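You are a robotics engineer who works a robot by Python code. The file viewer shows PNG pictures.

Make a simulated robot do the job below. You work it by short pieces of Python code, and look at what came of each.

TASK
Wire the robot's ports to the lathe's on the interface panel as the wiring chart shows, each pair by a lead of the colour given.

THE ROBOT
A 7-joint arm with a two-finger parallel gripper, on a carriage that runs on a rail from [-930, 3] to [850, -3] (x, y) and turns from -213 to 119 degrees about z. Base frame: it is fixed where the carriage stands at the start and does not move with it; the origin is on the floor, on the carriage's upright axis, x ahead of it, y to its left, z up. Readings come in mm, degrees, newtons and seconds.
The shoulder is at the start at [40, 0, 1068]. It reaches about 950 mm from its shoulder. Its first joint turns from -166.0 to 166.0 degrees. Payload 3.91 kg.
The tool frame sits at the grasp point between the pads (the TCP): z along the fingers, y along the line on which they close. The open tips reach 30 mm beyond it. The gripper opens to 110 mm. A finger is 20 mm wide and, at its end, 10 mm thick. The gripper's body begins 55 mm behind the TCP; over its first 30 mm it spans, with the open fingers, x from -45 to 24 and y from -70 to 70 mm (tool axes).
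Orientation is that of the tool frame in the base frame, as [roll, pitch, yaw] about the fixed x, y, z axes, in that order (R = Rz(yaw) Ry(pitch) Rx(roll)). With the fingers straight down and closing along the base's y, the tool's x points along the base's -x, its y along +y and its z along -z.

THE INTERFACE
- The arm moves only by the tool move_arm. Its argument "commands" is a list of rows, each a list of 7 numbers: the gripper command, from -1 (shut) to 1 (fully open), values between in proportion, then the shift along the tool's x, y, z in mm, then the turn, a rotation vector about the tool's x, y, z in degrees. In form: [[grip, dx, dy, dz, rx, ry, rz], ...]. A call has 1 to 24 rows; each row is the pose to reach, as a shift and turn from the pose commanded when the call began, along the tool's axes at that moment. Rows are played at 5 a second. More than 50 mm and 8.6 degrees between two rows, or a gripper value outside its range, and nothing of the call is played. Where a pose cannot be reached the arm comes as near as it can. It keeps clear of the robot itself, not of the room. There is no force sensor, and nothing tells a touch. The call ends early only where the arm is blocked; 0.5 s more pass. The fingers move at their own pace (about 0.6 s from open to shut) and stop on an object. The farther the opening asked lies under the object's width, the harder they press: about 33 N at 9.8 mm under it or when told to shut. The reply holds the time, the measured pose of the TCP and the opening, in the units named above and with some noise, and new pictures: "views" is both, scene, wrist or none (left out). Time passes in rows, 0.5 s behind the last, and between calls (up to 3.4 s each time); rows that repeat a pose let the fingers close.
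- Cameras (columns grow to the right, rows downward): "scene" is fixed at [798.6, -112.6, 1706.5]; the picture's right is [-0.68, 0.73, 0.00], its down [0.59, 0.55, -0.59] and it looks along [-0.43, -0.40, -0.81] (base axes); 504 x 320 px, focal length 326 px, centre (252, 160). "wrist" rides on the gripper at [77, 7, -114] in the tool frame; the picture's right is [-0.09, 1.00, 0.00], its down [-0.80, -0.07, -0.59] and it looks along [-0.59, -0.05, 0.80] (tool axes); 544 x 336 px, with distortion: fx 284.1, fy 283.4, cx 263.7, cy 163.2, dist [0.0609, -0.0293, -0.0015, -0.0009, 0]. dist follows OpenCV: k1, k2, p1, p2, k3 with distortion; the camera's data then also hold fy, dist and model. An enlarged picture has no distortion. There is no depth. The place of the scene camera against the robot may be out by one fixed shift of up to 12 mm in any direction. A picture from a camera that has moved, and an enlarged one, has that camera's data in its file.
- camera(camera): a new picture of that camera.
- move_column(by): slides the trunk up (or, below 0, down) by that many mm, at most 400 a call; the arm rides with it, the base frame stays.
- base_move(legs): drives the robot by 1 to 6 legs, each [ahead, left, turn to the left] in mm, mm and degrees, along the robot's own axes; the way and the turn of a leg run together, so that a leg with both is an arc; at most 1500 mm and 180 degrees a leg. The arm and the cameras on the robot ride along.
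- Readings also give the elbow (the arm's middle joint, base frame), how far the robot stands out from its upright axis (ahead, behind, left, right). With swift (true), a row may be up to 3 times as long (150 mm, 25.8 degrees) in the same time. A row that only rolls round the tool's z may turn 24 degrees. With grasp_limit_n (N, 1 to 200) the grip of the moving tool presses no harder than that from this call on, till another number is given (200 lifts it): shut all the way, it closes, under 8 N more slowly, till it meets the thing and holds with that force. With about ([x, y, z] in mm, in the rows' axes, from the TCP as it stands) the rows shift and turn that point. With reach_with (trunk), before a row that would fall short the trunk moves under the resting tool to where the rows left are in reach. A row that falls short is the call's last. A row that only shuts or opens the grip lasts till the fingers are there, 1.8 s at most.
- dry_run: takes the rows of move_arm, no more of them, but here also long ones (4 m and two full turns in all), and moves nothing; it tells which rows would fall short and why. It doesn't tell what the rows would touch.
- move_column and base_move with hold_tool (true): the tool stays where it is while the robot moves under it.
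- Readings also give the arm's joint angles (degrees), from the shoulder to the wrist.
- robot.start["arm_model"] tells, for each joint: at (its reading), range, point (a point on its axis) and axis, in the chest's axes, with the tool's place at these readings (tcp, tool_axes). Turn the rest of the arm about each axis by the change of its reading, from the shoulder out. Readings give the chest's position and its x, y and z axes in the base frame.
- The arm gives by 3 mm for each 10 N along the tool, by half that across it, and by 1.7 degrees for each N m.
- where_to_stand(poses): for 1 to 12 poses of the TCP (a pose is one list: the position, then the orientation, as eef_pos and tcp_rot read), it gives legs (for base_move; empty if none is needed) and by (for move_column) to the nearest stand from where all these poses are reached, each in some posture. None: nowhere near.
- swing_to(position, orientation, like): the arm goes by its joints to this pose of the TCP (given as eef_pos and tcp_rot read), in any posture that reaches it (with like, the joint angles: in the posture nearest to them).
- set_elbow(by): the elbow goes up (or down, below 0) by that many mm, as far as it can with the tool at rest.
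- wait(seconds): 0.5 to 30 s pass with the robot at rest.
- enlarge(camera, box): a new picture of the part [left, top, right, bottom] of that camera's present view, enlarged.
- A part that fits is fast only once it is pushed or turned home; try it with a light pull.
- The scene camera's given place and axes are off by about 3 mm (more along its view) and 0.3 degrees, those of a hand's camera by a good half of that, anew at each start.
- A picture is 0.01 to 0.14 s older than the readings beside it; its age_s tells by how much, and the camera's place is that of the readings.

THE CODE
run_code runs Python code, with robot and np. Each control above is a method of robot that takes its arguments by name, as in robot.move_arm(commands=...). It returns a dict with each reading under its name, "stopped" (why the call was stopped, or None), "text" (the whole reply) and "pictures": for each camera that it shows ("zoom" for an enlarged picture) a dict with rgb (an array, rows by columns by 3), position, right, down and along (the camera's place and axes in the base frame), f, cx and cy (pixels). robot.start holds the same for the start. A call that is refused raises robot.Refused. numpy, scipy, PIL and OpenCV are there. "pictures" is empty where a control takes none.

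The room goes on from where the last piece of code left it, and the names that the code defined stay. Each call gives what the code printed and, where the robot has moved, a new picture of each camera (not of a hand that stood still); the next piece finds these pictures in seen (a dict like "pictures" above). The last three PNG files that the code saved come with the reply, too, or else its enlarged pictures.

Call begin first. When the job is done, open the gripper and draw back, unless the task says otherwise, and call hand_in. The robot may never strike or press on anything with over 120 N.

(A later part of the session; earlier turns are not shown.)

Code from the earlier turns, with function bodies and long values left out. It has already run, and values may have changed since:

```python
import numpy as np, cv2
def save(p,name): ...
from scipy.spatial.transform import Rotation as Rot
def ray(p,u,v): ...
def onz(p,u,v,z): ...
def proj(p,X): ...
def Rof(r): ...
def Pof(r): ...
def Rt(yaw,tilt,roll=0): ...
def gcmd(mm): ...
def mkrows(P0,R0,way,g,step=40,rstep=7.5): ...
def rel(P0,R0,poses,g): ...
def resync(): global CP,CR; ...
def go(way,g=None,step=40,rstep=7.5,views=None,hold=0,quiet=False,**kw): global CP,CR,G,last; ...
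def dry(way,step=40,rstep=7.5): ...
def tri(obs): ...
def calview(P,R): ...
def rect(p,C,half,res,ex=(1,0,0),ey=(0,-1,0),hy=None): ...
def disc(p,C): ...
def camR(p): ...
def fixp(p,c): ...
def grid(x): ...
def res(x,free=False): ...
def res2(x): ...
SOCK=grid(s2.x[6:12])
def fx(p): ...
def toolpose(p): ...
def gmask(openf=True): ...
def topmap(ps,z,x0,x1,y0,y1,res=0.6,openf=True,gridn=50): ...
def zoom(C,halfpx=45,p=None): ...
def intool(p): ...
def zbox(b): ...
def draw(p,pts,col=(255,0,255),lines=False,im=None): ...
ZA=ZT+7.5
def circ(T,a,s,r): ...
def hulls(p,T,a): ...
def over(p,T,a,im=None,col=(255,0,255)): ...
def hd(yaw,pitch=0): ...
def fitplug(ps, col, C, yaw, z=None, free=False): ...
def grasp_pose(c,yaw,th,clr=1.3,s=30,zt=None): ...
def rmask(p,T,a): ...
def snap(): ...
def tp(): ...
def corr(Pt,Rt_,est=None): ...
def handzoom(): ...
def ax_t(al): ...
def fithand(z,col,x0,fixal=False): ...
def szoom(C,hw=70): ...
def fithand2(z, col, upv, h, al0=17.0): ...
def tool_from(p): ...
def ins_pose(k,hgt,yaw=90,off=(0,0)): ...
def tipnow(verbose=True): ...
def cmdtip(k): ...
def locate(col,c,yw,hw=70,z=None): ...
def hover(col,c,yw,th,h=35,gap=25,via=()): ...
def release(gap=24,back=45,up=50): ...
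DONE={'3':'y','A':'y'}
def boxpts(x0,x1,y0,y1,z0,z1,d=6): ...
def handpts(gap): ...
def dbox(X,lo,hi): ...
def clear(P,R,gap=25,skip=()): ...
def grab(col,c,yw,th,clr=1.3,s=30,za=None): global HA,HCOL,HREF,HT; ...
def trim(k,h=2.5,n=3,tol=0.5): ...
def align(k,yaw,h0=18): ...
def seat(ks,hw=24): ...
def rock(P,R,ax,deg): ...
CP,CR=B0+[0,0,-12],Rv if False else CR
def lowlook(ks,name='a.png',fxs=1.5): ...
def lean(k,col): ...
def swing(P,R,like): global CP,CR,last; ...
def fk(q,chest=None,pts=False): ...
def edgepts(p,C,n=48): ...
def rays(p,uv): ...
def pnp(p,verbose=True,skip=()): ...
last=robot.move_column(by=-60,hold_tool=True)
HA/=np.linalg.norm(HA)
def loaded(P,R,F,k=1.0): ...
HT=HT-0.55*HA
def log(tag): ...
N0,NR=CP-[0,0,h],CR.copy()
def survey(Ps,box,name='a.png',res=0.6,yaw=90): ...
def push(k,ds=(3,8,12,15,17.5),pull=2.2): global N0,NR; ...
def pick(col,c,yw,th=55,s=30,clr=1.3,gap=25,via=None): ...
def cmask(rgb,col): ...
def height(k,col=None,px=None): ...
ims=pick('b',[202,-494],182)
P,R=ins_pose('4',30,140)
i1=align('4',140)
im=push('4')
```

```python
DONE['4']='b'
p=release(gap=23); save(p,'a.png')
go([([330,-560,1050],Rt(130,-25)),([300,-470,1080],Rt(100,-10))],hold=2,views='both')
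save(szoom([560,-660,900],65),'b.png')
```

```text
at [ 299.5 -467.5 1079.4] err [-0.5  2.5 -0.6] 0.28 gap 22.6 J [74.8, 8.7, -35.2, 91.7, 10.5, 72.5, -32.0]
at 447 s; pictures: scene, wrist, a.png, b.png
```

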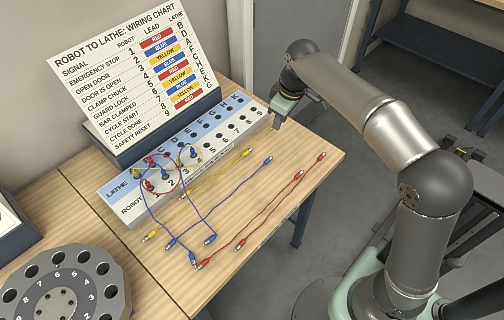

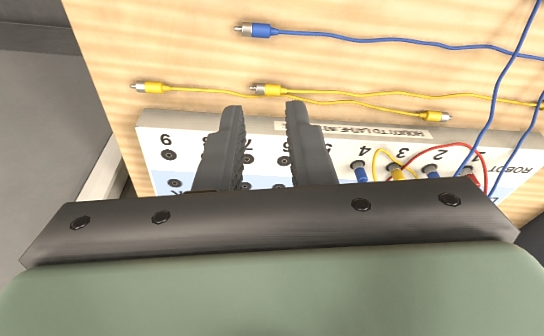

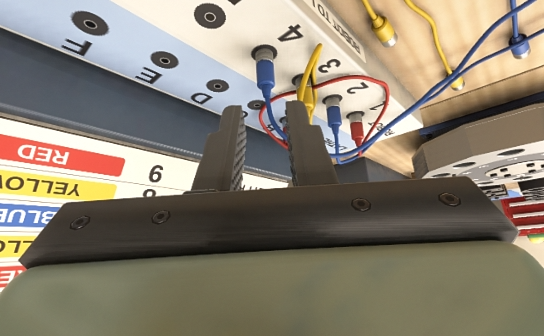

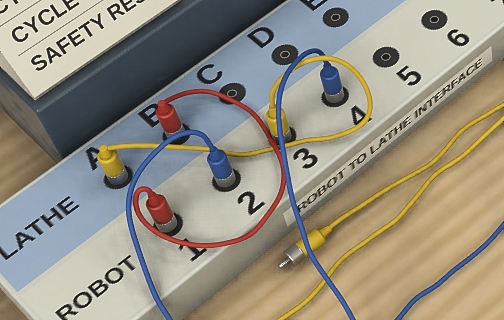

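```python
print(clear(*ins_pose('C',-8.3,150)))
go(([260,-420,1020],Rt(150,25)),g=gcmd(25),quiet=True)
ims=pick('r',[172,-385],181)
go([([290,-430,1000],Rt(178,20)),([390,-520,1050],Rt(165,-20)),([420,-620,1050],Rt(150,-35))],step=25,rstep=5,hold=1,views='both')
save(np.hstack(ims+[over(handzoom(),HT,HA)]),'a.png')
```

```text
[(8.9, 'tips', 'panel'), (14.9, 'fing', 'p3'), (24.3, 'tips', 'p3')]
[(21.4, 'house', 'bench'), (38.6, 'rail', 'bench'), (49.2, 'body', 'bench')]
plug [ 171.29 -383.65  848.1 ] yaw 181.8 score 0.93
plug [ 172.44 -384.82  848.1 ] yaw 181.8 score 0.86
grab err [-1.17  0.82  0.04] [-1.15  0.92  0.04] gap 13.6 HT [10.11 -0.11 48.18] sc 0.91 [15.31 -0.11]
at [ 420.2 -616.8 1050.5] err [0.2 3.2 0.5] 0.49 gap 13.6 J [85.0, 27.8, -22.2, 74.8, 46.2, 73.5, -85.6]
at 461 s; pictures: scene, wrist, a.png
```

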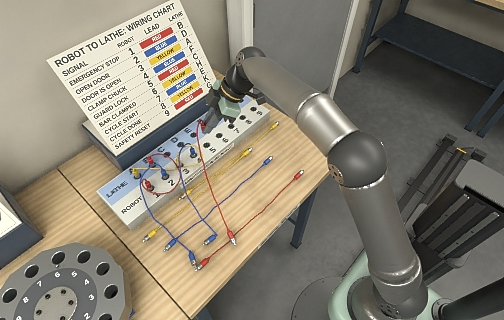

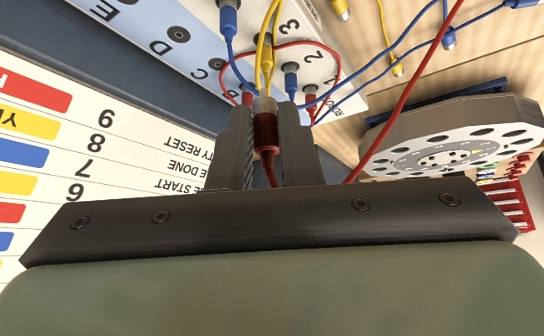

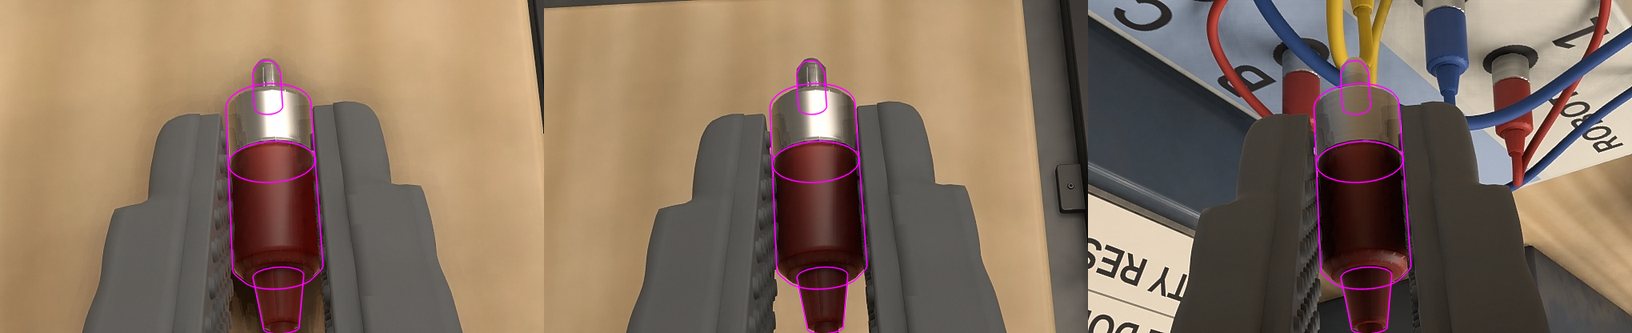

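```python
P,R=ins_pose('C',18,150); print(P)
go([(P+[-75,15,85],R),(P+[-50,0,25],R),(P+[-15,0,4],R),(P,R)],step=15,rstep=5,hold=2,views='both')
save(zbox([165,10,365,134])['rgb'],'a.png'); save(szoom([540,-660,900],75),'b.png')
```

```text
[ 500.8  -729.59  948.37]
at [ 501.7 -728.5  948.1] err [ 0.9   1.09 -0.27] 0.51 gap 13.6 J [82.7, 48.8, -18.1, 54.4, 48.8, 68.0, -78.4]
at 465 s; pictures: scene, wrist, a.png, b.png
```

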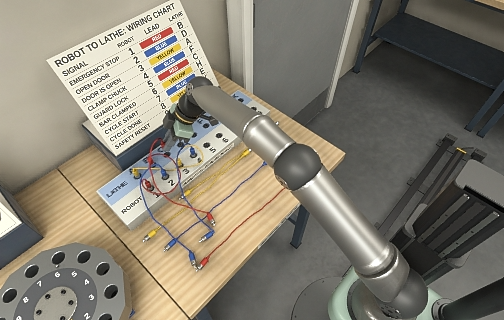

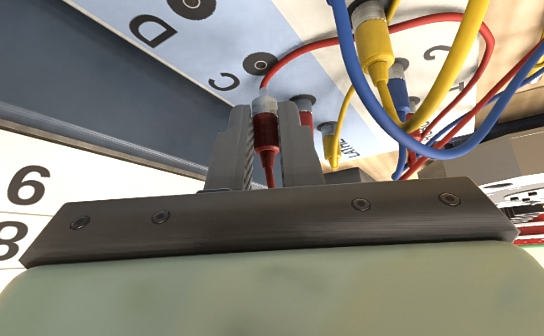

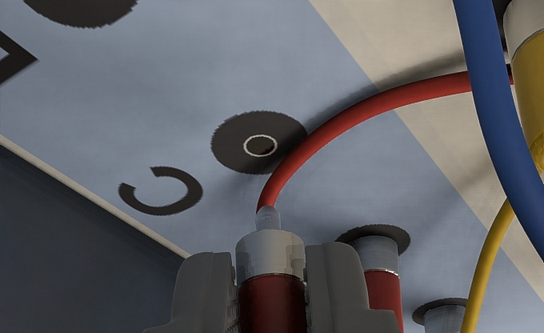

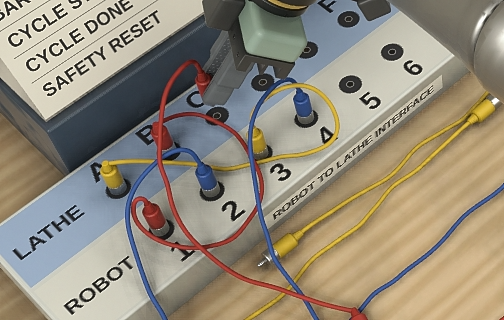

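```python
p,x=pnp(snap()); zw=fixp(fx(zbox([165,10,365,134])),x); zs=szoom([530,-725,895],42)
print(proj(zs,[SOCK['C'],SOCK['D'],SOCK['B']]))
im=zs['rgb'].copy()
for (u,v) in [(268,200),(283,170),(305,146),(335,125),(380,102),(430,87)]:
    pts=[onz(zw,u,v,885+h) for h in (2,10,20,30)]
    print((u,v),[(q-SOCK['C']).round().tolist() for q in pts])
    im=draw(zs,pts,im=im,col=(0,255,0)); im=draw(zs,pts,im=im,lines=True,col=(0,255,0))
im=draw(zs,[SOCK['C'],SOCK['D']],im=im)
save(cv2.resize(im,None,fx=2,fy=2),'a.png')
```

```text
pnp 1ABCD 91 [-1.62 -0.13 -0.47  0.06  0.02 -0.05  0.16] med 0.05
[[257.97 142.64]
 [339.98  83.05]
 [172.05 205.06]]
(268, 200) [[17.0, -9.0, 2.0], [7.0, -3.0, 10.0], [-5.0, 5.0, 20.0], [-18.0, 13.0, 30.0]]
(283, 170) [[9.0, 0.0, 2.0], [-0.0, 6.0, 10.0], [-12.0, 13.0, 20.0], [-24.0, 20.0, 30.0]]
(305, 146) [[5.0, 9.0, 2.0], [-4.0, 14.0, 10.0], [-16.0, 20.0, 20.0], [-27.0, 27.0, 30.0]]
(335, 125) [[3.0, 18.0, 2.0], [-6.0, 22.0, 10.0], [-17.0, 28.0, 20.0], [-29.0, 34.0, 30.0]]
(380, 102) [[2.0, 29.0, 2.0], [-7.0, 33.0, 10.0], [-18.0, 37.0, 20.0], [-29.0, 42.0, 30.0]]
(430, 87) [[5.0, 40.0, 2.0], [-4.0, 42.0, 10.0], [-16.0, 46.0, 20.0], [-27.0, 50.0, 30.0]]
at 465 s; pictures: a.png
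```

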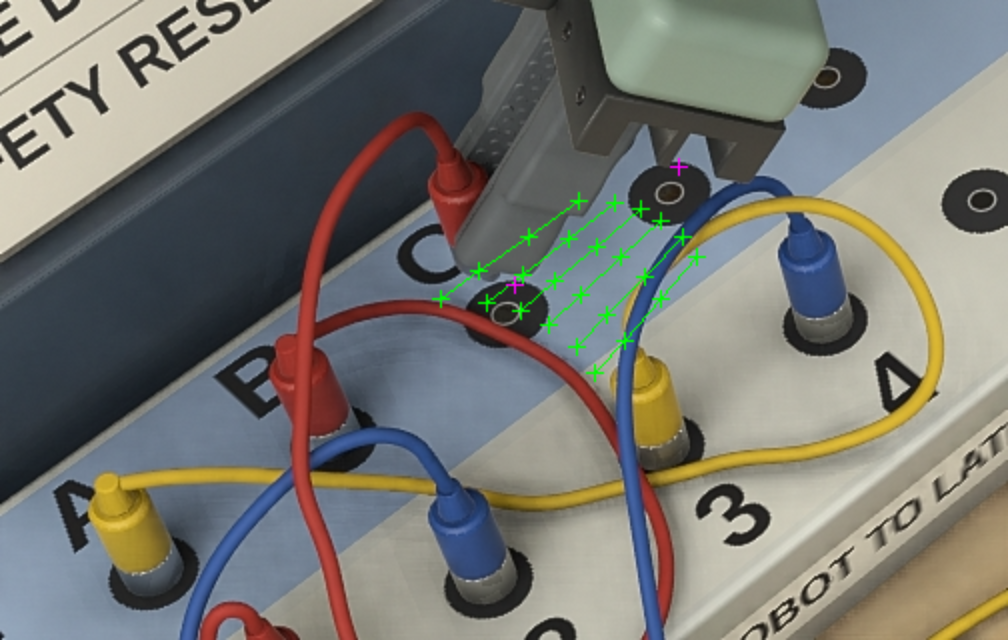

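```python
Pe,Re,T,A,x=tipnow()
go(corr(*ins_pose('C',4,150,off=(-4,-3)),(Pe,Re)),step=6,hold=2,quiet=True)
Pe,Re,T,A,x=tipnow(); print(T-SOCK['C'])
go((CP-[0,0,T[2]-SOCK['C'][2]-0.3],CR),hold=2,quiet=True); Pe,Re,T,A,x=tipnow(); print(T-SOCK['C']); ims=[zbox([185,20,345,120])['rgb']]
B0=CP.copy()
go([(B0+[14,8,0],CR),(B0+[27,14,0],CR)],step=3,hold=2,quiet=True); print(tipnow(False)[2]-SOCK['C']); ims.append(zbox([185,20,345,120])['rgb'])
go([(B0+[10,5,1],CR),(B0+[4,3,8],CR)],step=4,hold=2,quiet=True,views='both'); ims.append(zbox([185,20,345,120])['rgb'])
save(np.hstack(ims),'a.png'); save(szoom([530,-725,895],42),'b.png')
```

```text
pnp 1ABCD 91 [-1.6  -0.11 -0.47  0.06  0.01 -0.05  0.16] med 0.06
pnp 1ABCD 110 [-0.36  0.11 -0.92  0.02  0.02  0.02  0.2 ] med 0.07
[-3.96 -2.66  3.82]
pnp 1ABCD 114 [ 0.03 -0.42 -1.39 -0.02  0.   -0.05  0.18] med 0.07
[-4.52 -3.2   1.37]
[22.16 11.21  1.92]
at 472 s; pictures: scene, wrist, a.png, b.png
```

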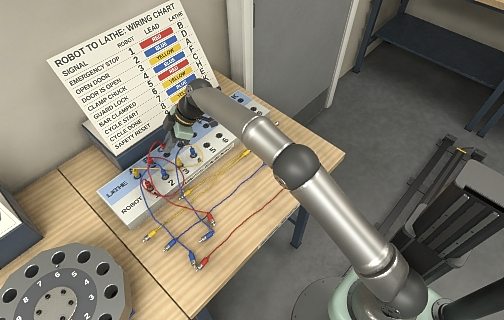

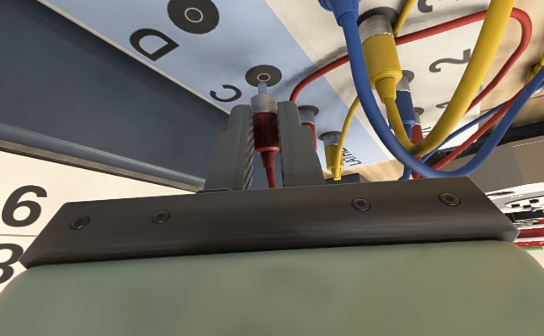

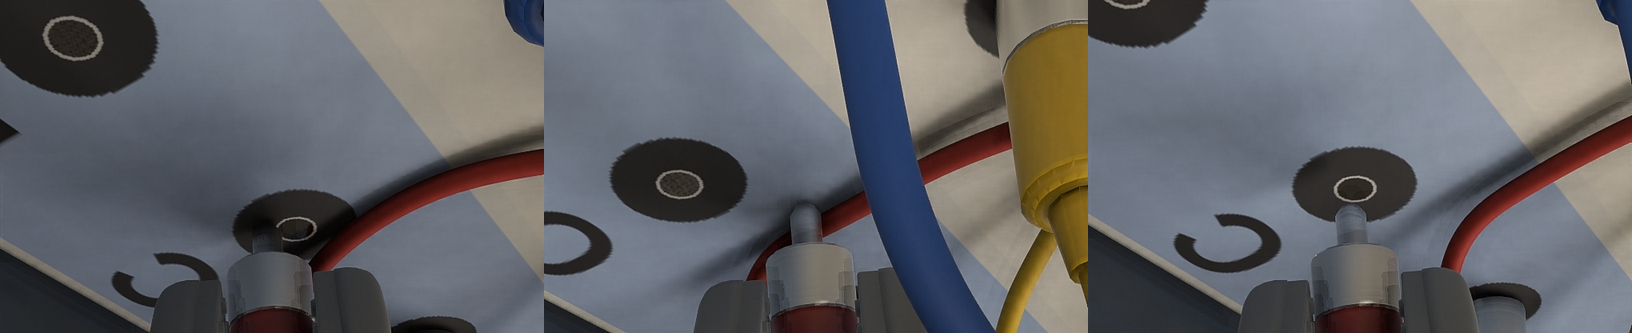

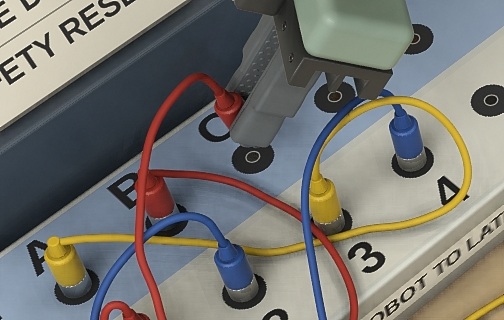

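```python
trim('C',n=4,tol=0.45)
im=push('C'); save(im,'a.png')
```

```text
tip [-0.35 -0.25  8.86]
tip [-0.43 -0.3   4.1 ]
tip [-0.31 -0.4   2.82]
tip [0.33 0.39 1.93]
tip [0.28 0.37 1.94]
 d3:(0.3,0.3,1.68) NOT ENTERING
Traceback (most recent call last):
  File "code84", line 3, in <module>
    im=push('C'); save(im,'a.png')
  File "code68", line 7, in push
    if d==ds[0] and e[2]>0.8: print(s,'NOT ENTERING'); go((N0+[0,0,3],NR),hold=2,quiet=True); raise RuntimeError('no entry')
                                                                                              ^^^^^^^^^^^^^^^^^^^^^^^^^^^^^^
RuntimeError: no entry
at 477 s; pictures: scene, wrist
```

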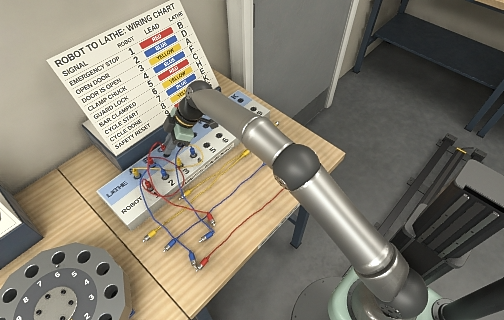

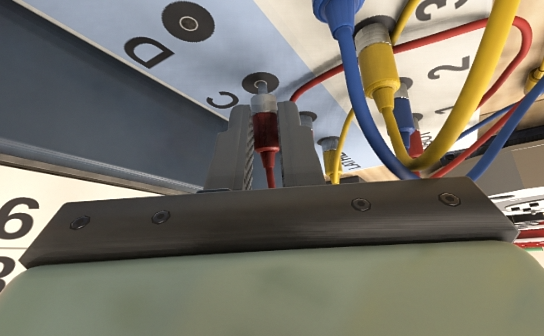

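```python
z=handzoom(); a=np.hstack([over(HREF,HT,HA),over(z,HT,HA),z['rgb']]); save(a,'a.png')
Pe,Re,T,A,x=tipnow(); print(T-SOCK['C'])
zz=fixp(fx(zbox([220,60,310,116])),x); save(np.hstack([zz['rgb'],draw(zz,[SOCK['C']],im=over(zz,T,A))]),'b.png')
```

```text
pnp 1AB3CD 121 [-0.02 -0.26 -0.41  0.02 -0.04  0.05  0.17] med 0.06
[0.99 1.18 3.82]
at 478 s; pictures: a.png, b.png
```

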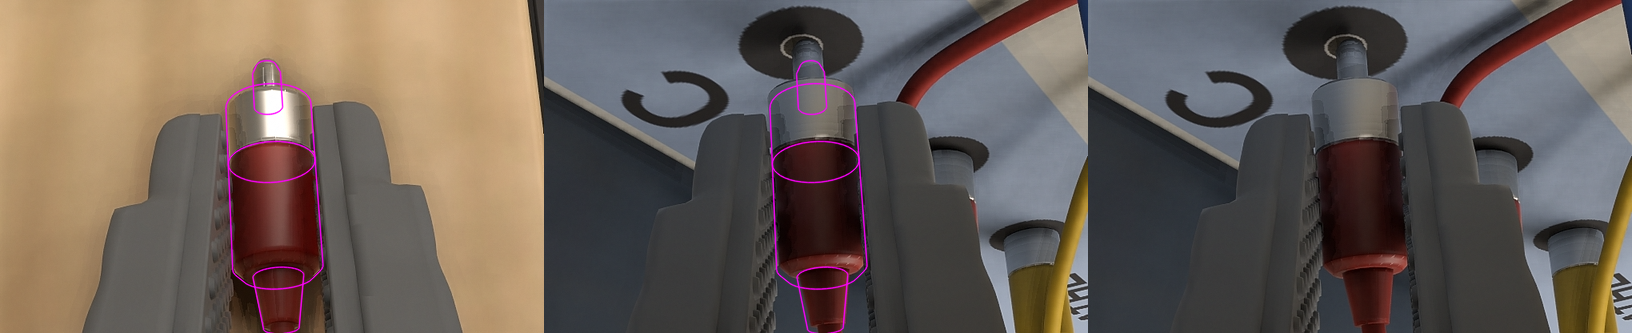

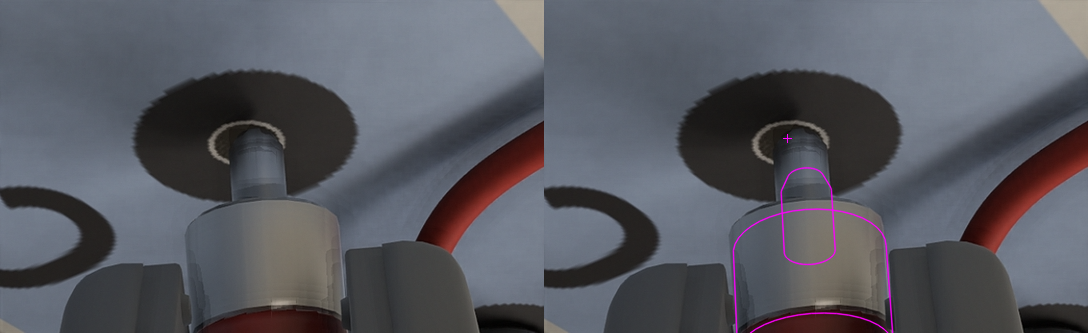

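```python
go((CP+[0,0,7],CR),step=4,hold=2,quiet=True)
def feats(z,T,a):
    out=[]
    H=hulls(z,T,a); out.append(H['pin'][:,1].min())
    for s_,r_ in ((9,7.5),(20,7.5),(39.5,7.5),(50,2.9)): out.append(proj(z,circ(T,a,s_,r_))[:,1].min())
    return np.array(out)
z=intool(zbox([185,72,345,176])); z0=handzoom()
Gc=HT-HA*28.3; al0=np.degrees(np.arctan2(HA[2],HA[0]))
print(feats(z0,HT,HA))
for dphi in (-6,-8,-10,-12,-14):
    a=ax_t(al0+dphi); print(dphi,feats(z0,Gc+a*28.3,a)-feats(z0,HT,HA))
print('slip 1',feats(z0,HT+HA,HA)-feats(z0,HT,HA))
def strip(z): 
    im=cv2.resize(z['rgb'][:,200:340],None,fx=3,fy=3,interpolation=cv2.INTER_CUBIC); im=np.clip(255*(im/255.)**0.7,0,255).astype(np.uint8)
    for v in range(0,333,10): cv2.putText(im,str(v),(0,v*3+5),0,0.4,(0,255,0)); cv2.line(im,(28,v*3+1),(44,v*3+1),(0,255,0))
    return im
save(np.hstack([strip(HREF),strip(z0)]),'a.png')
```

```text
[ 60.18  83.13 140.97 250.17 322.15]
-6 [-8.   -1.89  1.93  6.92  5.35]
-8 [-10.53  -2.2    2.75   9.07   6.77]
-10 [-12.9   -2.41   3.65  11.11   8.01]
-12 [-15.12  -2.47   4.61  13.06   9.04]
-14 [-17.17  -2.36   5.63  14.83   9.84]
slip 1 [-4.84 -5.13 -5.37 -5.82 -5.94]
at 479 s; pictures: scene, wrist, a.png
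```

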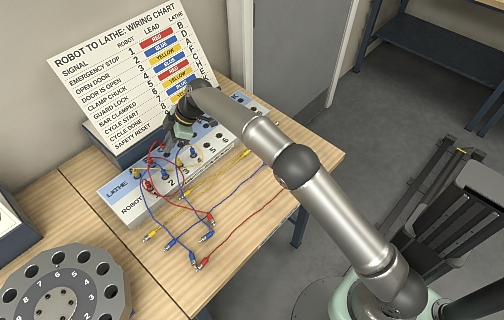

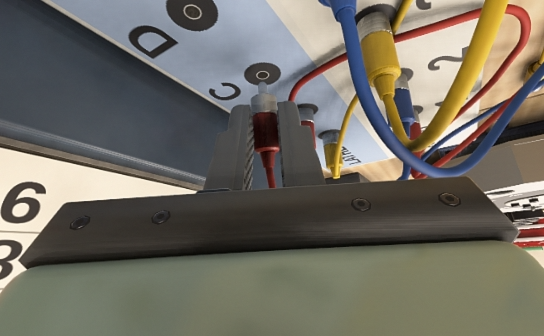

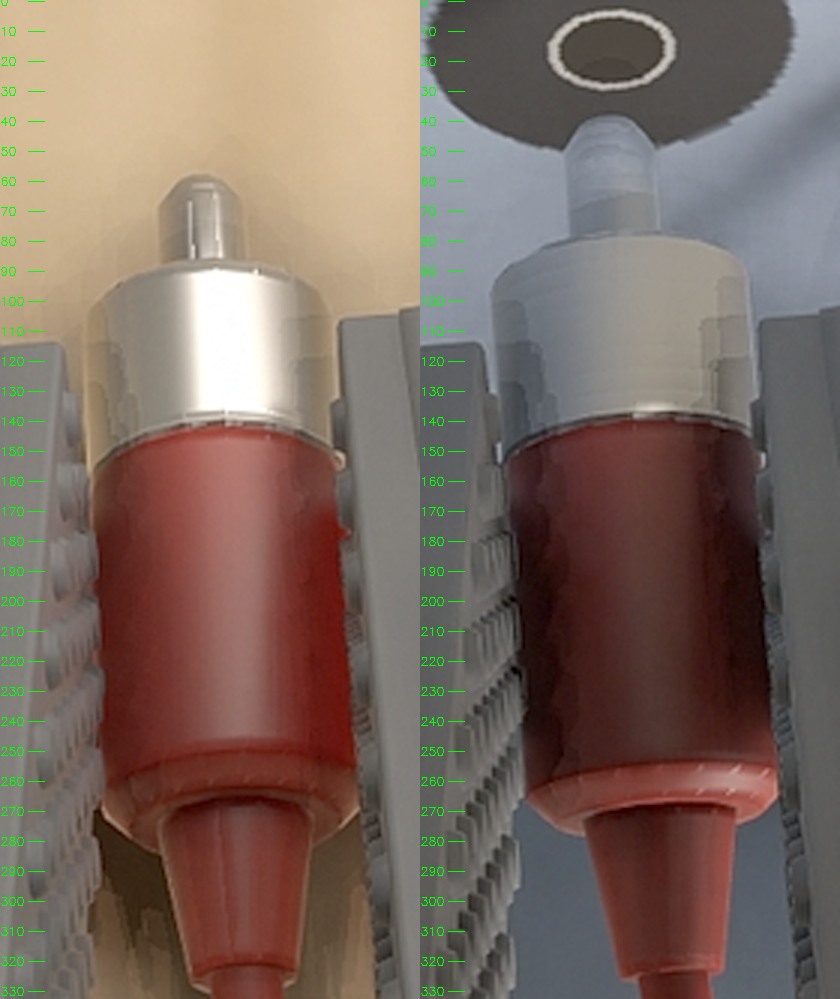

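```python
HT0,HA0=HT.copy(),HA.copy()
HA=ax_t(al0-11.7); HT=Gc+HA*(28.3+1.13)
trim('C',h=2.5,n=4,tol=0.5)
Pe,Re,T,A,x=tipnow(False); B0=CP-[0,0,T[2]-SOCK['C'][2]]
go((B0+[0,0,-3.5],CR),step=1.5,hold=2,quiet=True); print(tipnow(False)[2]-SOCK['C']); i1=zbox([205,65,325,139])['rgb']
h=hd(150)
go((B0+h*6.6+[0,0,-3.3],CR),step=1.2,hold=2,quiet=True); i2=zbox([205,65,325,139])['rgb']
go((B0+h*5.9+[0,0,0],CR),step=1.5,hold=1,quiet=True)
go((B0+h*5.9+[0,0,9],CR),step=3,hold=2,quiet=True)
save(np.hstack([i1,i2]),'b.png'); save(np.hstack([strip(HREF),strip(handzoom())]),'a.png')
```

```text
tip [-5.07  3.05  9.83]
tip [-1.37  0.91  4.04]
tip [0.34 0.26 3.11]
[-0.1   0.31 -1.02]
at 485 s; pictures: scene, wrist, b.png, a.png
```

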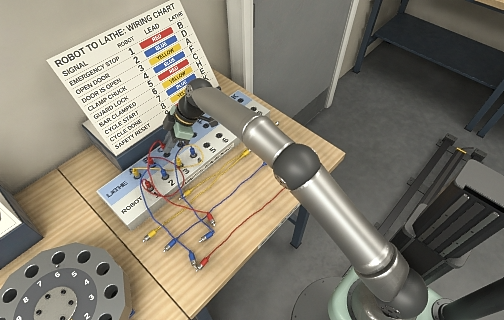

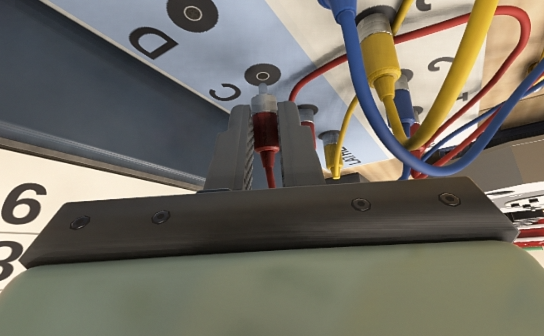

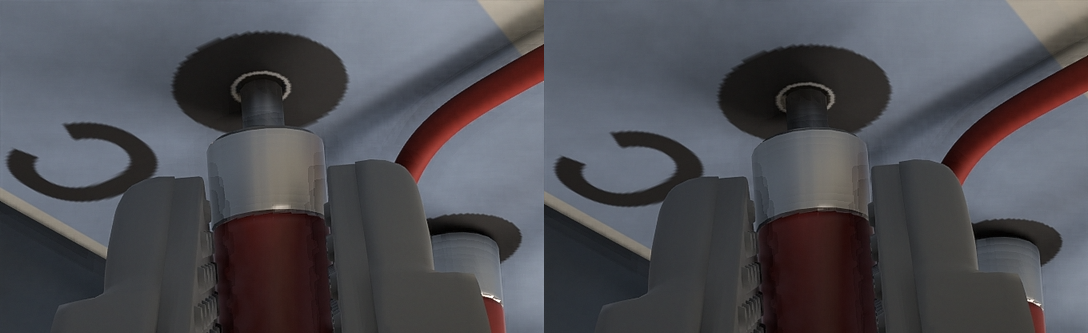

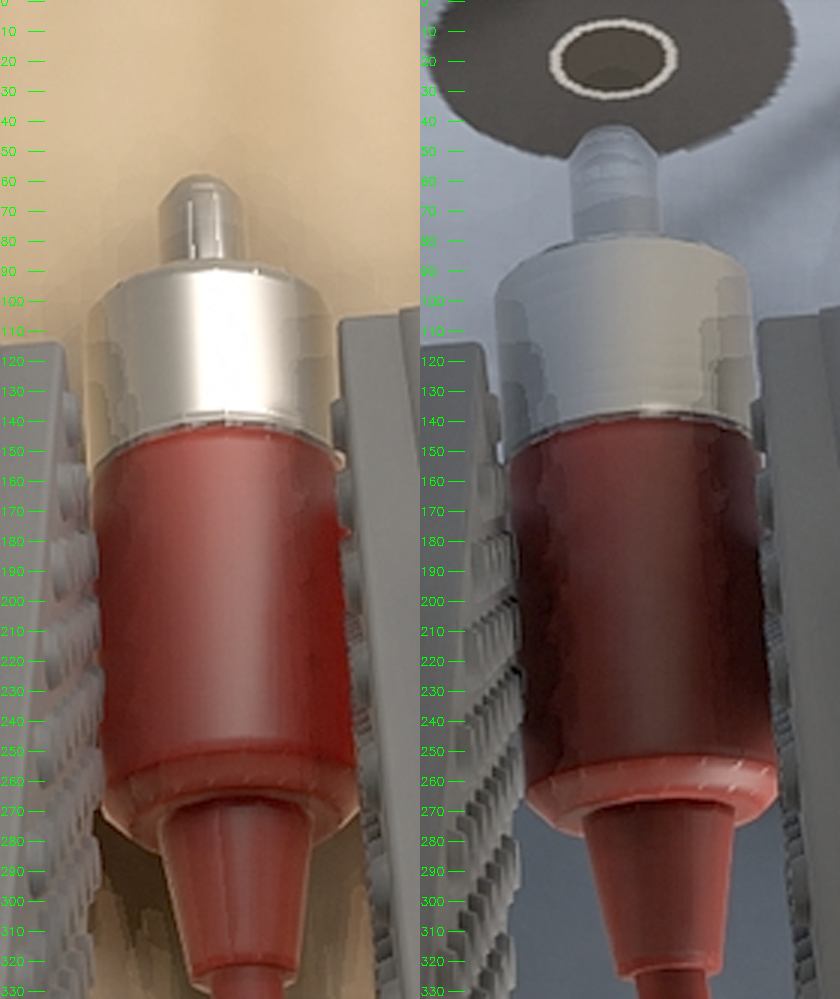

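```python
HA=ax_t(al0-9.5); HT=Gc+HA*(28.3+1.08)
trim('C',h=2.5,n=4,tol=0.5)
Pe,Re,T,A,x=tipnow(False); B0=CP-[0,0,T[2]-SOCK['C'][2]]
go((B0+[0,0,-4],CR),step=1.5,hold=2,quiet=True); print(tipnow(False)[2]-SOCK['C']); i1=zbox([205,65,325,139])['rgb']
go((B0+h*10.0+[0,0,-3.8],CR),step=1.2,hold=2,quiet=True); i2=zbox([205,65,325,139])['rgb']
go((B0+h*4.8+[0,0,-1],CR),step=1.5,hold=1,quiet=True)
go((B0+h*4.8+[0,0,9],CR),step=3,hold=2,quiet=True)
save(np.hstack([i1,i2]),'b.png'); save(np.hstack([strip(HREF),strip(handzoom())]),'a.png')
```

```text
tip [-4.37  2.57  9.18]
tip [-0.99  0.69  3.29]
tip [-0.24 -0.14  3.03]
[ 0.06 -0.59  0.8 ]
at 493 s; pictures: scene, wrist, b.png, a.png
```

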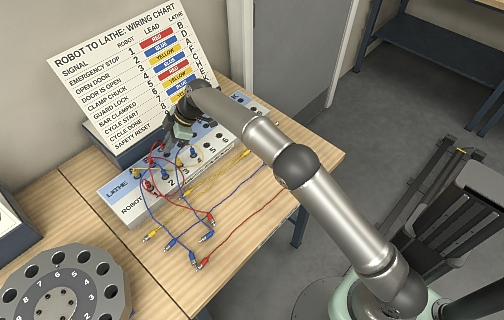

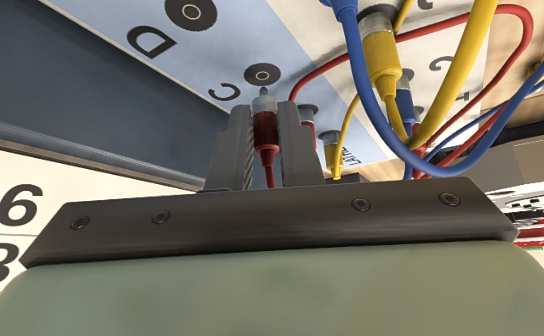

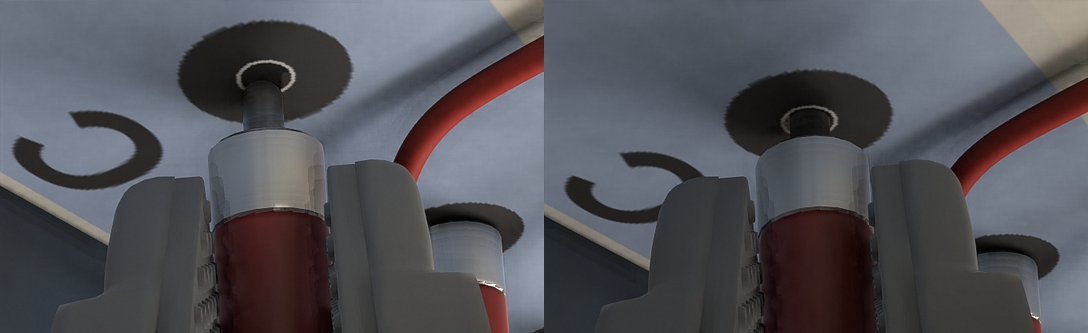

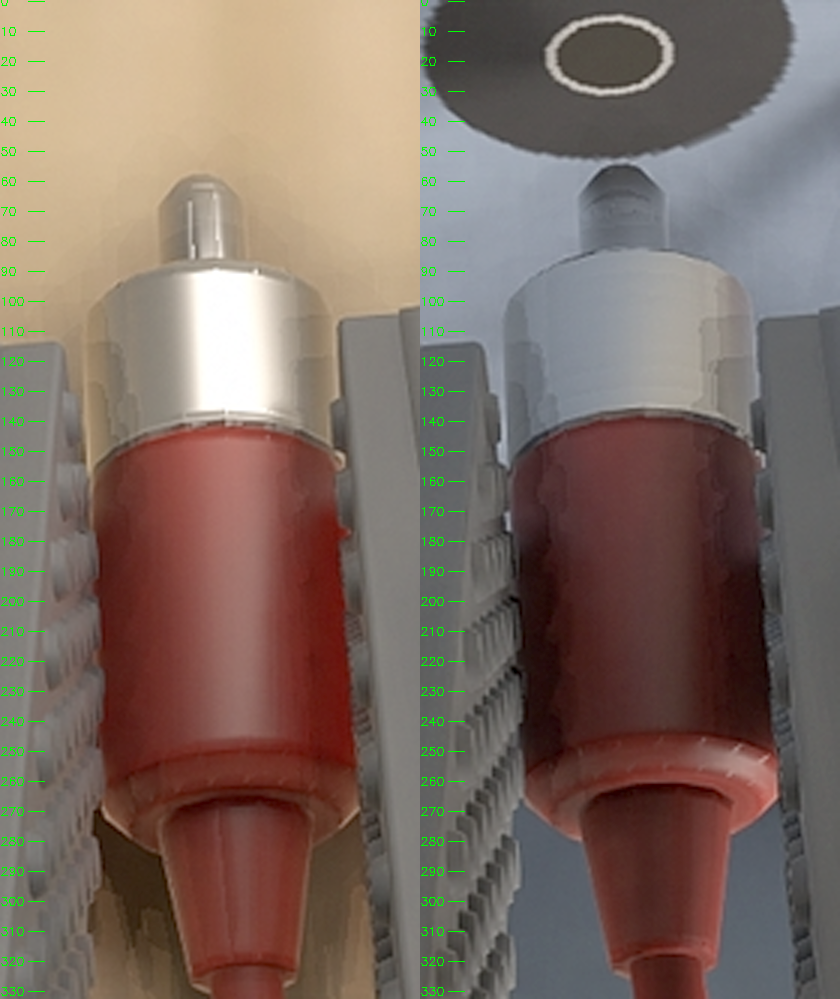

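```python
HA=HA0.copy(); HT=HT0+0.65*HA0
trim('C',n=4,tol=0.45)
im=push('C'); save(im,'a.png')
```

```text
tip [ 1.25 -0.52  8.36]
tip [0.73 0.25 4.44]
tip [-0.45  0.12  2.07]
tip [-0.08 -0.33  3.05]
 d3:(-0.2,-0.1,-1.17) d8:(-0.2,-0.1,-2.91) d12:(-0.1,-0.1,-7.11) d15:(-0.4,0.1,-7.57) d18:(-0.4,0.1,-7.62)
 pulled [-0.44  0.23 -7.48]
 height (12.5, 0.08, 9)
at 502 s; pictures: scene, wrist, a.png
```

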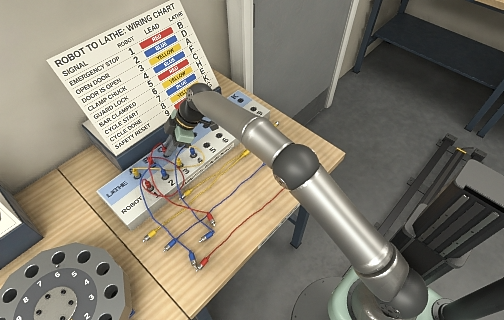

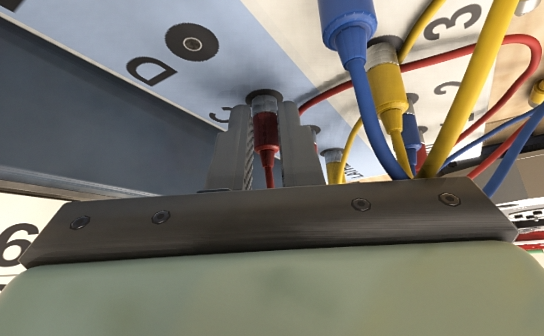

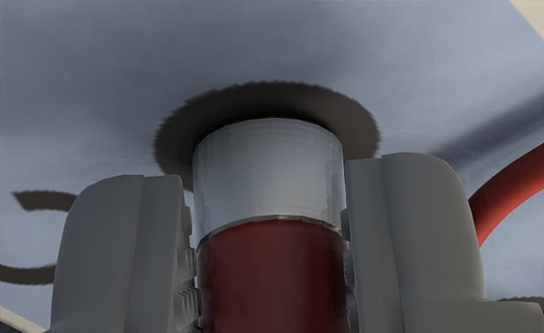

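```python
def twist(k,lag=7,ang=(7,-7,7,-7,0),log=True):
    P0,R0=CP.copy(),CR.copy(); Pe,Re,T,A,x=tipnow(False); Tc=P0+R0@HT; ims=[]
    def tw(a,l):
        Q=Rot.from_euler('z',a,degrees=True).as_matrix(); return Tc-Q@R0@HT-[0,0,l],Q@R0
    go(tw(0,lag),step=3,hold=1,quiet=True)
    for a in ang:
        go(tw(a,lag),rstep=2.5,hold=1,quiet=True)
        if log: print(' tw',a,tipnow(False)[2]-SOCK[k]); ims.append(zbox([220,75,310,131])['rgb'][:260,140:400])
    go((P0,R0),step=3,hold=1,quiet=True); print(' after twist',tipnow(False)[2]-SOCK[k],height(k,HCOL))
    ims.append(zbox([220,75,310,131])['rgb'][:260,140:400]); return np.hstack(ims)
save(twist('C'),'a.png')
```

```text
tw 7 [-0.43  0.16 -7.58]
 tw -7 [-0.35  0.21 -7.63]
 tw 7 [-0.36  0.12 -7.67]
 tw -7 [-0.36  0.16 -7.67]
 tw 0 [-0.44  0.1  -7.64]
 after twist [-0.48  0.2  -7.5 ] (12.4, 0.05, 9)
at 510 s; pictures: scene, wrist, a.png
```

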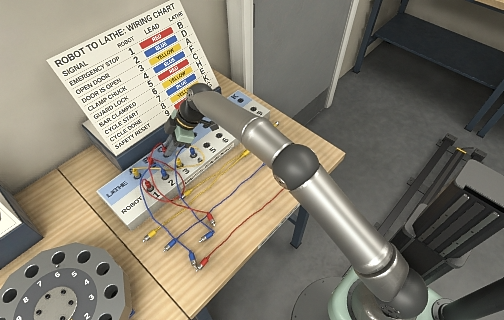

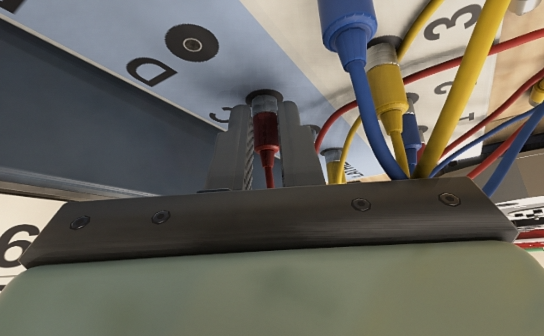

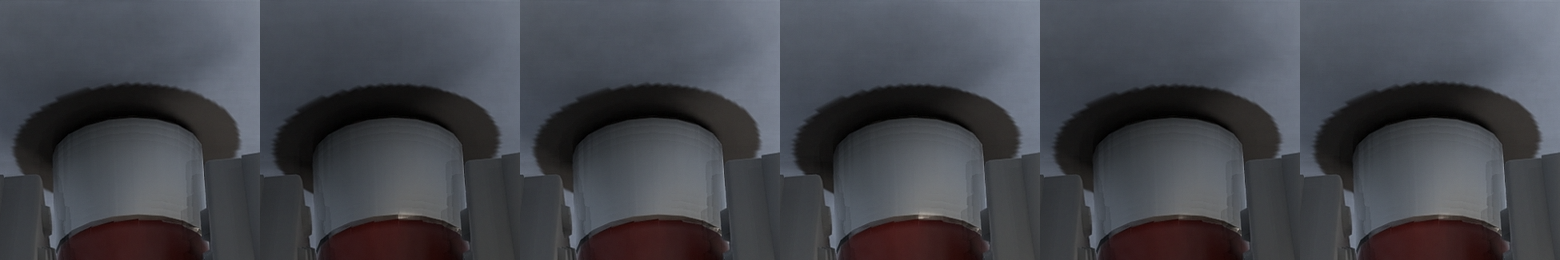

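```python
DONE['C']='r'
p=release(gap=23,back=40,up=70); save(p,'b.png')
go([([400,-620,1070],Rt(135,-25)),([420,-520,1070],Rt(100,0))],quiet=True)
SV=survey([[420,-540,1040],[600,-540,1040],[600,-440,1040]],(330,800,-650,-330),res=0.6)
```

```text
at 520 s; pictures: scene, wrist, b.png, a.png
```

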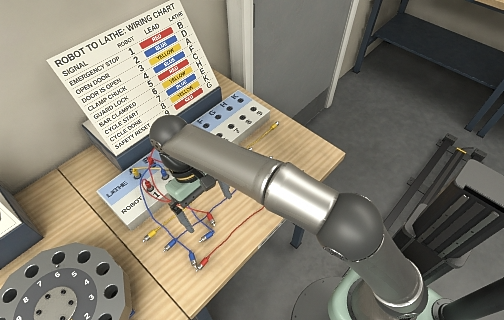

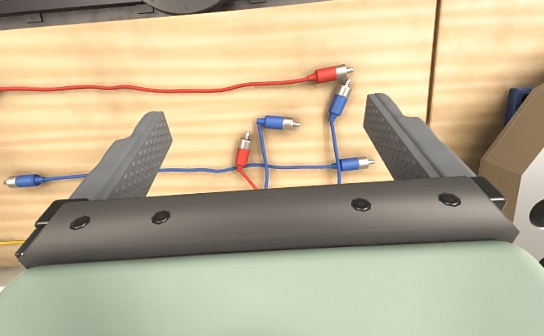

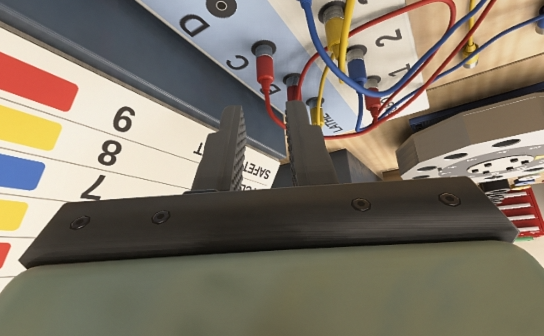

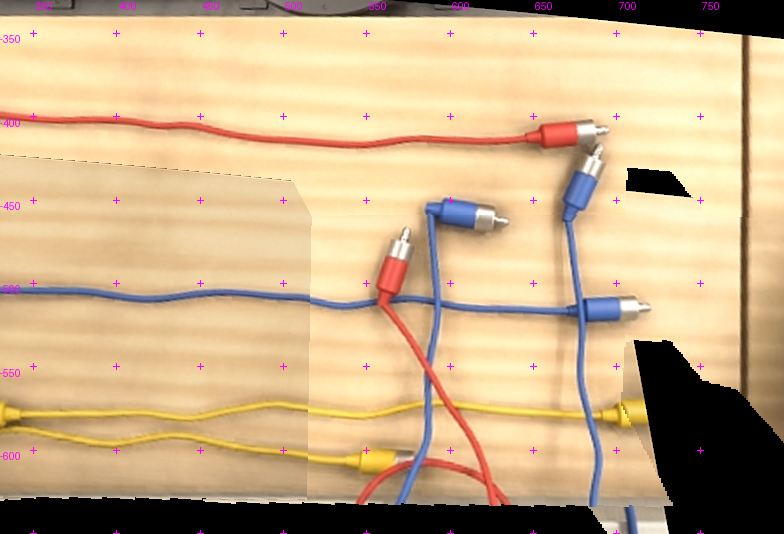

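```python
PROF=dict(pin=[(-0.5,1.0),(0.3,1.9),(1.6,2.5),(9.6,2.5)],sleeve=[(9.6,7.5),(20,7.5)],body=[(20,7.5),(39.1,7.5),(41,6.0)],boot=[(41,4.2),(49.8,2.9)])
def arcs(z,T,a):
    e=np.array([a[2],0,-a[0]]); f=np.array([0,1.,0]); out=[]
    for s_,r_,w,half in ((-0.5,1.0,1.0,35),(9.6,7.5,1.0,60),(19.9,7.5,1.0,50),(39.1,7.5,0.6,45),(49.8,2.9,0.6,50)):
        t=np.radians(np.linspace(-half,half,15)); out.append((T-a*s_+r_*(np.outer(np.cos(t),e)+np.outer(np.sin(t),f)),w))
    return out
def inhand(z,T0,a0,rng=14,verbose=True):
    g=cv2.GaussianBlur(np.log(z['rgb'].astype(np.float32)+12),(0,0),1.0); gy=np.linalg.norm(cv2.Sobel(g,cv2.CV_32F,0,1,ksize=3),axis=2)/8
    gy=np.sqrt(np.minimum(gy,0.15)).astype(np.float32); Gc=T0-a0*28.5; al=np.degrees(np.arctan2(a0[2],a0[0])); best=[]
    for ph in np.arange(-rng,rng+.1,0.5):
        a=ax_t(al+ph)
        for sl in np.arange(-2.4,2.5,0.15):
            A=arcs(z,Gc+a*(28.5+sl),a); uv=proj(z,np.vstack([x for x,_ in A])).astype(np.float32)
            v=cv2.remap(gy,uv[None,:,0],uv[None,:,1],cv2.INTER_LINEAR)[0].reshape(5,15).mean(1)
            best.append((float(v@[w for _,w in A]),ph,sl,v))
    best.sort(key=lambda b:-b[0]); sc,ph,sl,v=best[0]; alt=next(b for b in best if abs(b[1]-ph)>2.9)
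    if verbose: print('inhand pitch %.1f slip %.2f score %.2f'%(ph,sl,sc),v,'alt %.1f %.2f'%(alt[1],alt[0]))
    a=ax_t(al+ph); return Gc+a*(28.5+sl),a,ph,sl
inhand(HREF,HT0,HA0); inhand(z0,HT0,HA0)
c=np.array([566,-494,ZA])
for th in (55,48,42): print(th,clear(*grasp_pose(c,72,th)))
```

```text
inhand pitch 0.0 slip -0.15 score 1.43 [0.36 0.27 0.39 0.32 0.37] alt 3.0 1.26
inhand pitch -10.5 slip 1.05 score 1.52 [0.39 0.33 0.38 0.34 0.36] alt -7.5 1.36
55 [(-1.7, 'wrist', 'p3'), (5.8, 'house', 'panel'), (9.8, 'body', 'panel')]
48 [(18.6, 'wrist', 'p3'), (20.0, 'house', 'panel'), (22.9, 'body', 'panel')]
42 [(31.3, 'house', 'panel'), (34.1, 'body', 'panel'), (36.7, 'wrist', 'p3')]
at 520 s; pictures: none, as the robot has not moved
```

```python
go(([580,-490,1030],Rt(80,25)),g=gcmd(25),quiet=True)
ims=pick('r',[566,-494],72,th=45,s=29,via=[([560,-500,980],Rt(72,28))])
z=handzoom(); T_,a_,ph,sl=inhand(z,HT,HA); inhand(HREF,HT,HA)
save(np.hstack(ims+[over(z,T_,a_)]),'a.png')
```

```text
[(25.8, 'house', 'panel'), (28.1, 'wrist', 'p3'), (28.5, 'body', 'panel')]
plug [ 565.47 -494.08  848.1 ] yaw 71.7 score 0.97
plug [ 563.74 -494.02  848.1 ] yaw 71.9 score 0.93
grab err [1.78 0.71 0.16] [ 1.64  0.46 -0.2 ] gap 13.5 HT [15.19 -0.11 45.85] sc 0.86 [12.97 -0.11]
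inhand pitch 1.0 slip -0.00 score 1.51 [0.38 0.33 0.38 0.33 0.38] alt 4.0 1.39
inhand pitch 0.5 slip -0.00 score 1.45 [0.38 0.28 0.38 0.35 0.33] alt 3.5 1.34
at 527 s; pictures: scene, wrist, a.png
```

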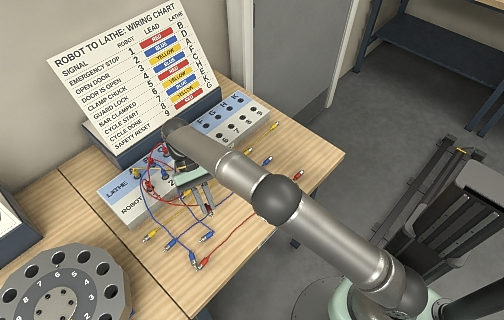

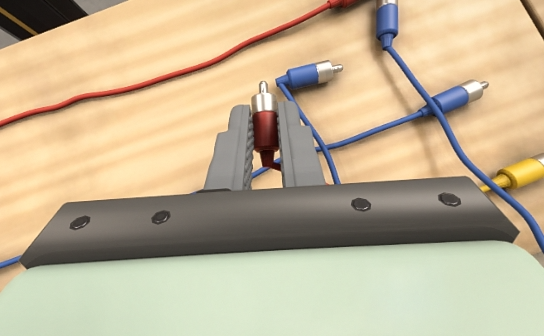

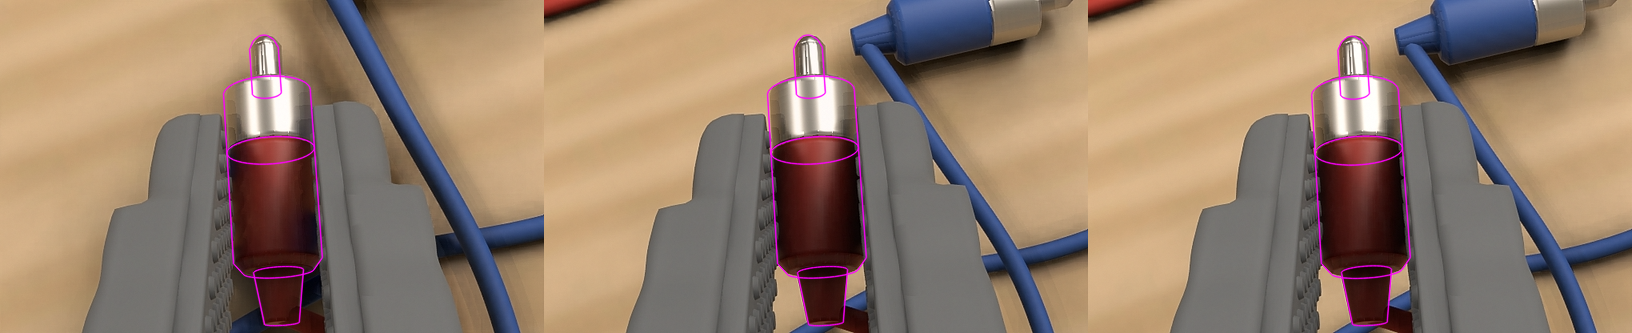

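```python
a=ax_t(np.degrees(np.arctan2(HA[2],HA[0]))+0.7); HT=HT-HA*28.5+a*28.5; HA=a
go([([560,-540,1020],Rt(75,15)),([540,-590,1130],Rt(95,-25)),([440,-600,1130],Rt(115,-35)),([400,-570,1040],Rt(125,-42))],step=25,rstep=5,hold=2,views='both')
save(szoom([490,-680,930],70),'b.png')
P,R=ins_pose('5',30,130); print(clear(*ins_pose('5',-9,130)))
go([(P+[-15,30,25],R),(P,R)],step=15,rstep=5,hold=2,views='both')
save(szoom([490,-680,930],70),'c.png')
```

```text
at [ 401.  -569.7 1038.9] err [ 1.   0.3 -1.1] 0.47 gap 13.5 J [77.8, 13.5, -27.9, 99.7, 51.5, 49.5, -76.9]
[(6.0, 'tips', 'panel'), (22.3, 'fing', 'panel'), (27.1, 'tips', 'p4')]
at [ 392.4 -654.8  959.3] err [0.5  3.09 1.  ] 0.57 gap 13.5 J [85.7, 31.1, -22.8, 88.7, 65.5, 51.6, -91.6]
at 536 s; pictures: scene, wrist, b.png, c.png
```

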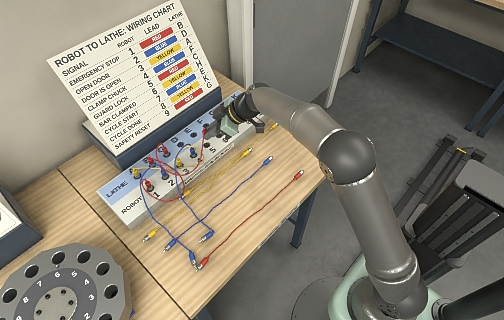

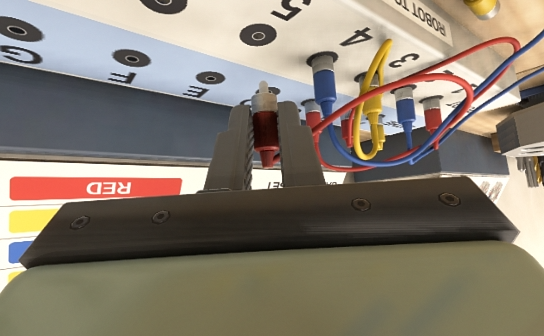

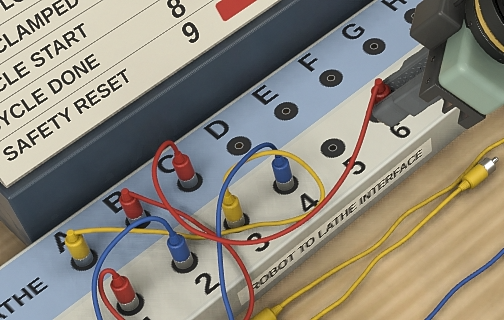

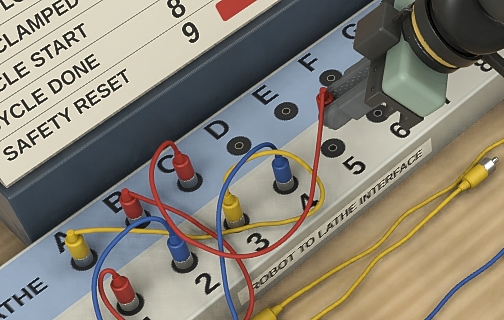

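```python
def push(k,pull=2.2,tw=4):
    global N0,NR
    Pe,Re,T,A,x=tipnow(False); h=T[2]-SOCK[k][2]; N0,NR=CP-[0,0,h],CR.copy(); Tc=N0+NR@HT; s=''
    def at(d,a=0):
        Q=Rot.from_euler('z',a,degrees=True).as_matrix(); return Tc-Q@NR@HT-[0,0,d],Q@NR
    for d,t in ((3,0),(8,1),(11,1),(13,1),(15,0),(17.5,0)):
        go([at(d)]+([at(d,tw),at(d,-tw),at(d)] if t and tw else []),step=2,rstep=2,hold=1,quiet=True); Pe,Re,T,A,x=tipnow(False); e=T-SOCK[k]; s+=' d%.0f:(%.1f,%.1f,%.2f)'%(d,*e)
        if (d==3 and e[2]>0.6) or (d==8 and e[2]>-1.2): print(s,'NOT ENTERING'); go((N0+[0,0,4],NR),hold=2,quiet=True); raise RuntimeError('no entry')
    print(s); zin=e[2]
    go((N0+[0,0,zin+pull],NR),step=3,hold=2,quiet=True); Pe,Re,T,A,x=tipnow(False); print(' pulled',T-SOCK[k])
    go((N0+[0,0,zin-0.3],NR),step=3,hold=1,quiet=True)
    print(' height',height(k,HCOL))
    return zbox([220,72,310,128])['rgb']
i1=align('5',130); inhand(handzoom(),HT,HA); save(i1,'a.png')
im=push('5'); save(np.hstack([i1,im]),'a.png')
```

```text
tip [-0.23 -1.44  4.63]
tip [-0.14 -1.43  2.34]
tip [-0.09  0.01  2.44]
pnp 1345E6FG 269 [-1.07 -0.76 -0.15  0.04  0.14 -0.08  0.06] med 0.08
inhand pitch -5.0 slip 0.30 score 1.54 [0.39 0.3  0.39 0.39 0.39] alt -1.5 1.53
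 d3:(-0.0,-0.1,-0.94) d8:(0.1,-0.0,-4.48) d11:(0.1,-0.1,-7.71) d13:(0.1,-0.1,-8.59) d15:(0.1,-0.1,-8.58) d18:(0.1,-0.1,-8.61)
 pulled [ 0.05 -0.   -8.45]
 height (11.7, 0.16, 9)
at 551 s; pictures: scene, wrist, a.png
```

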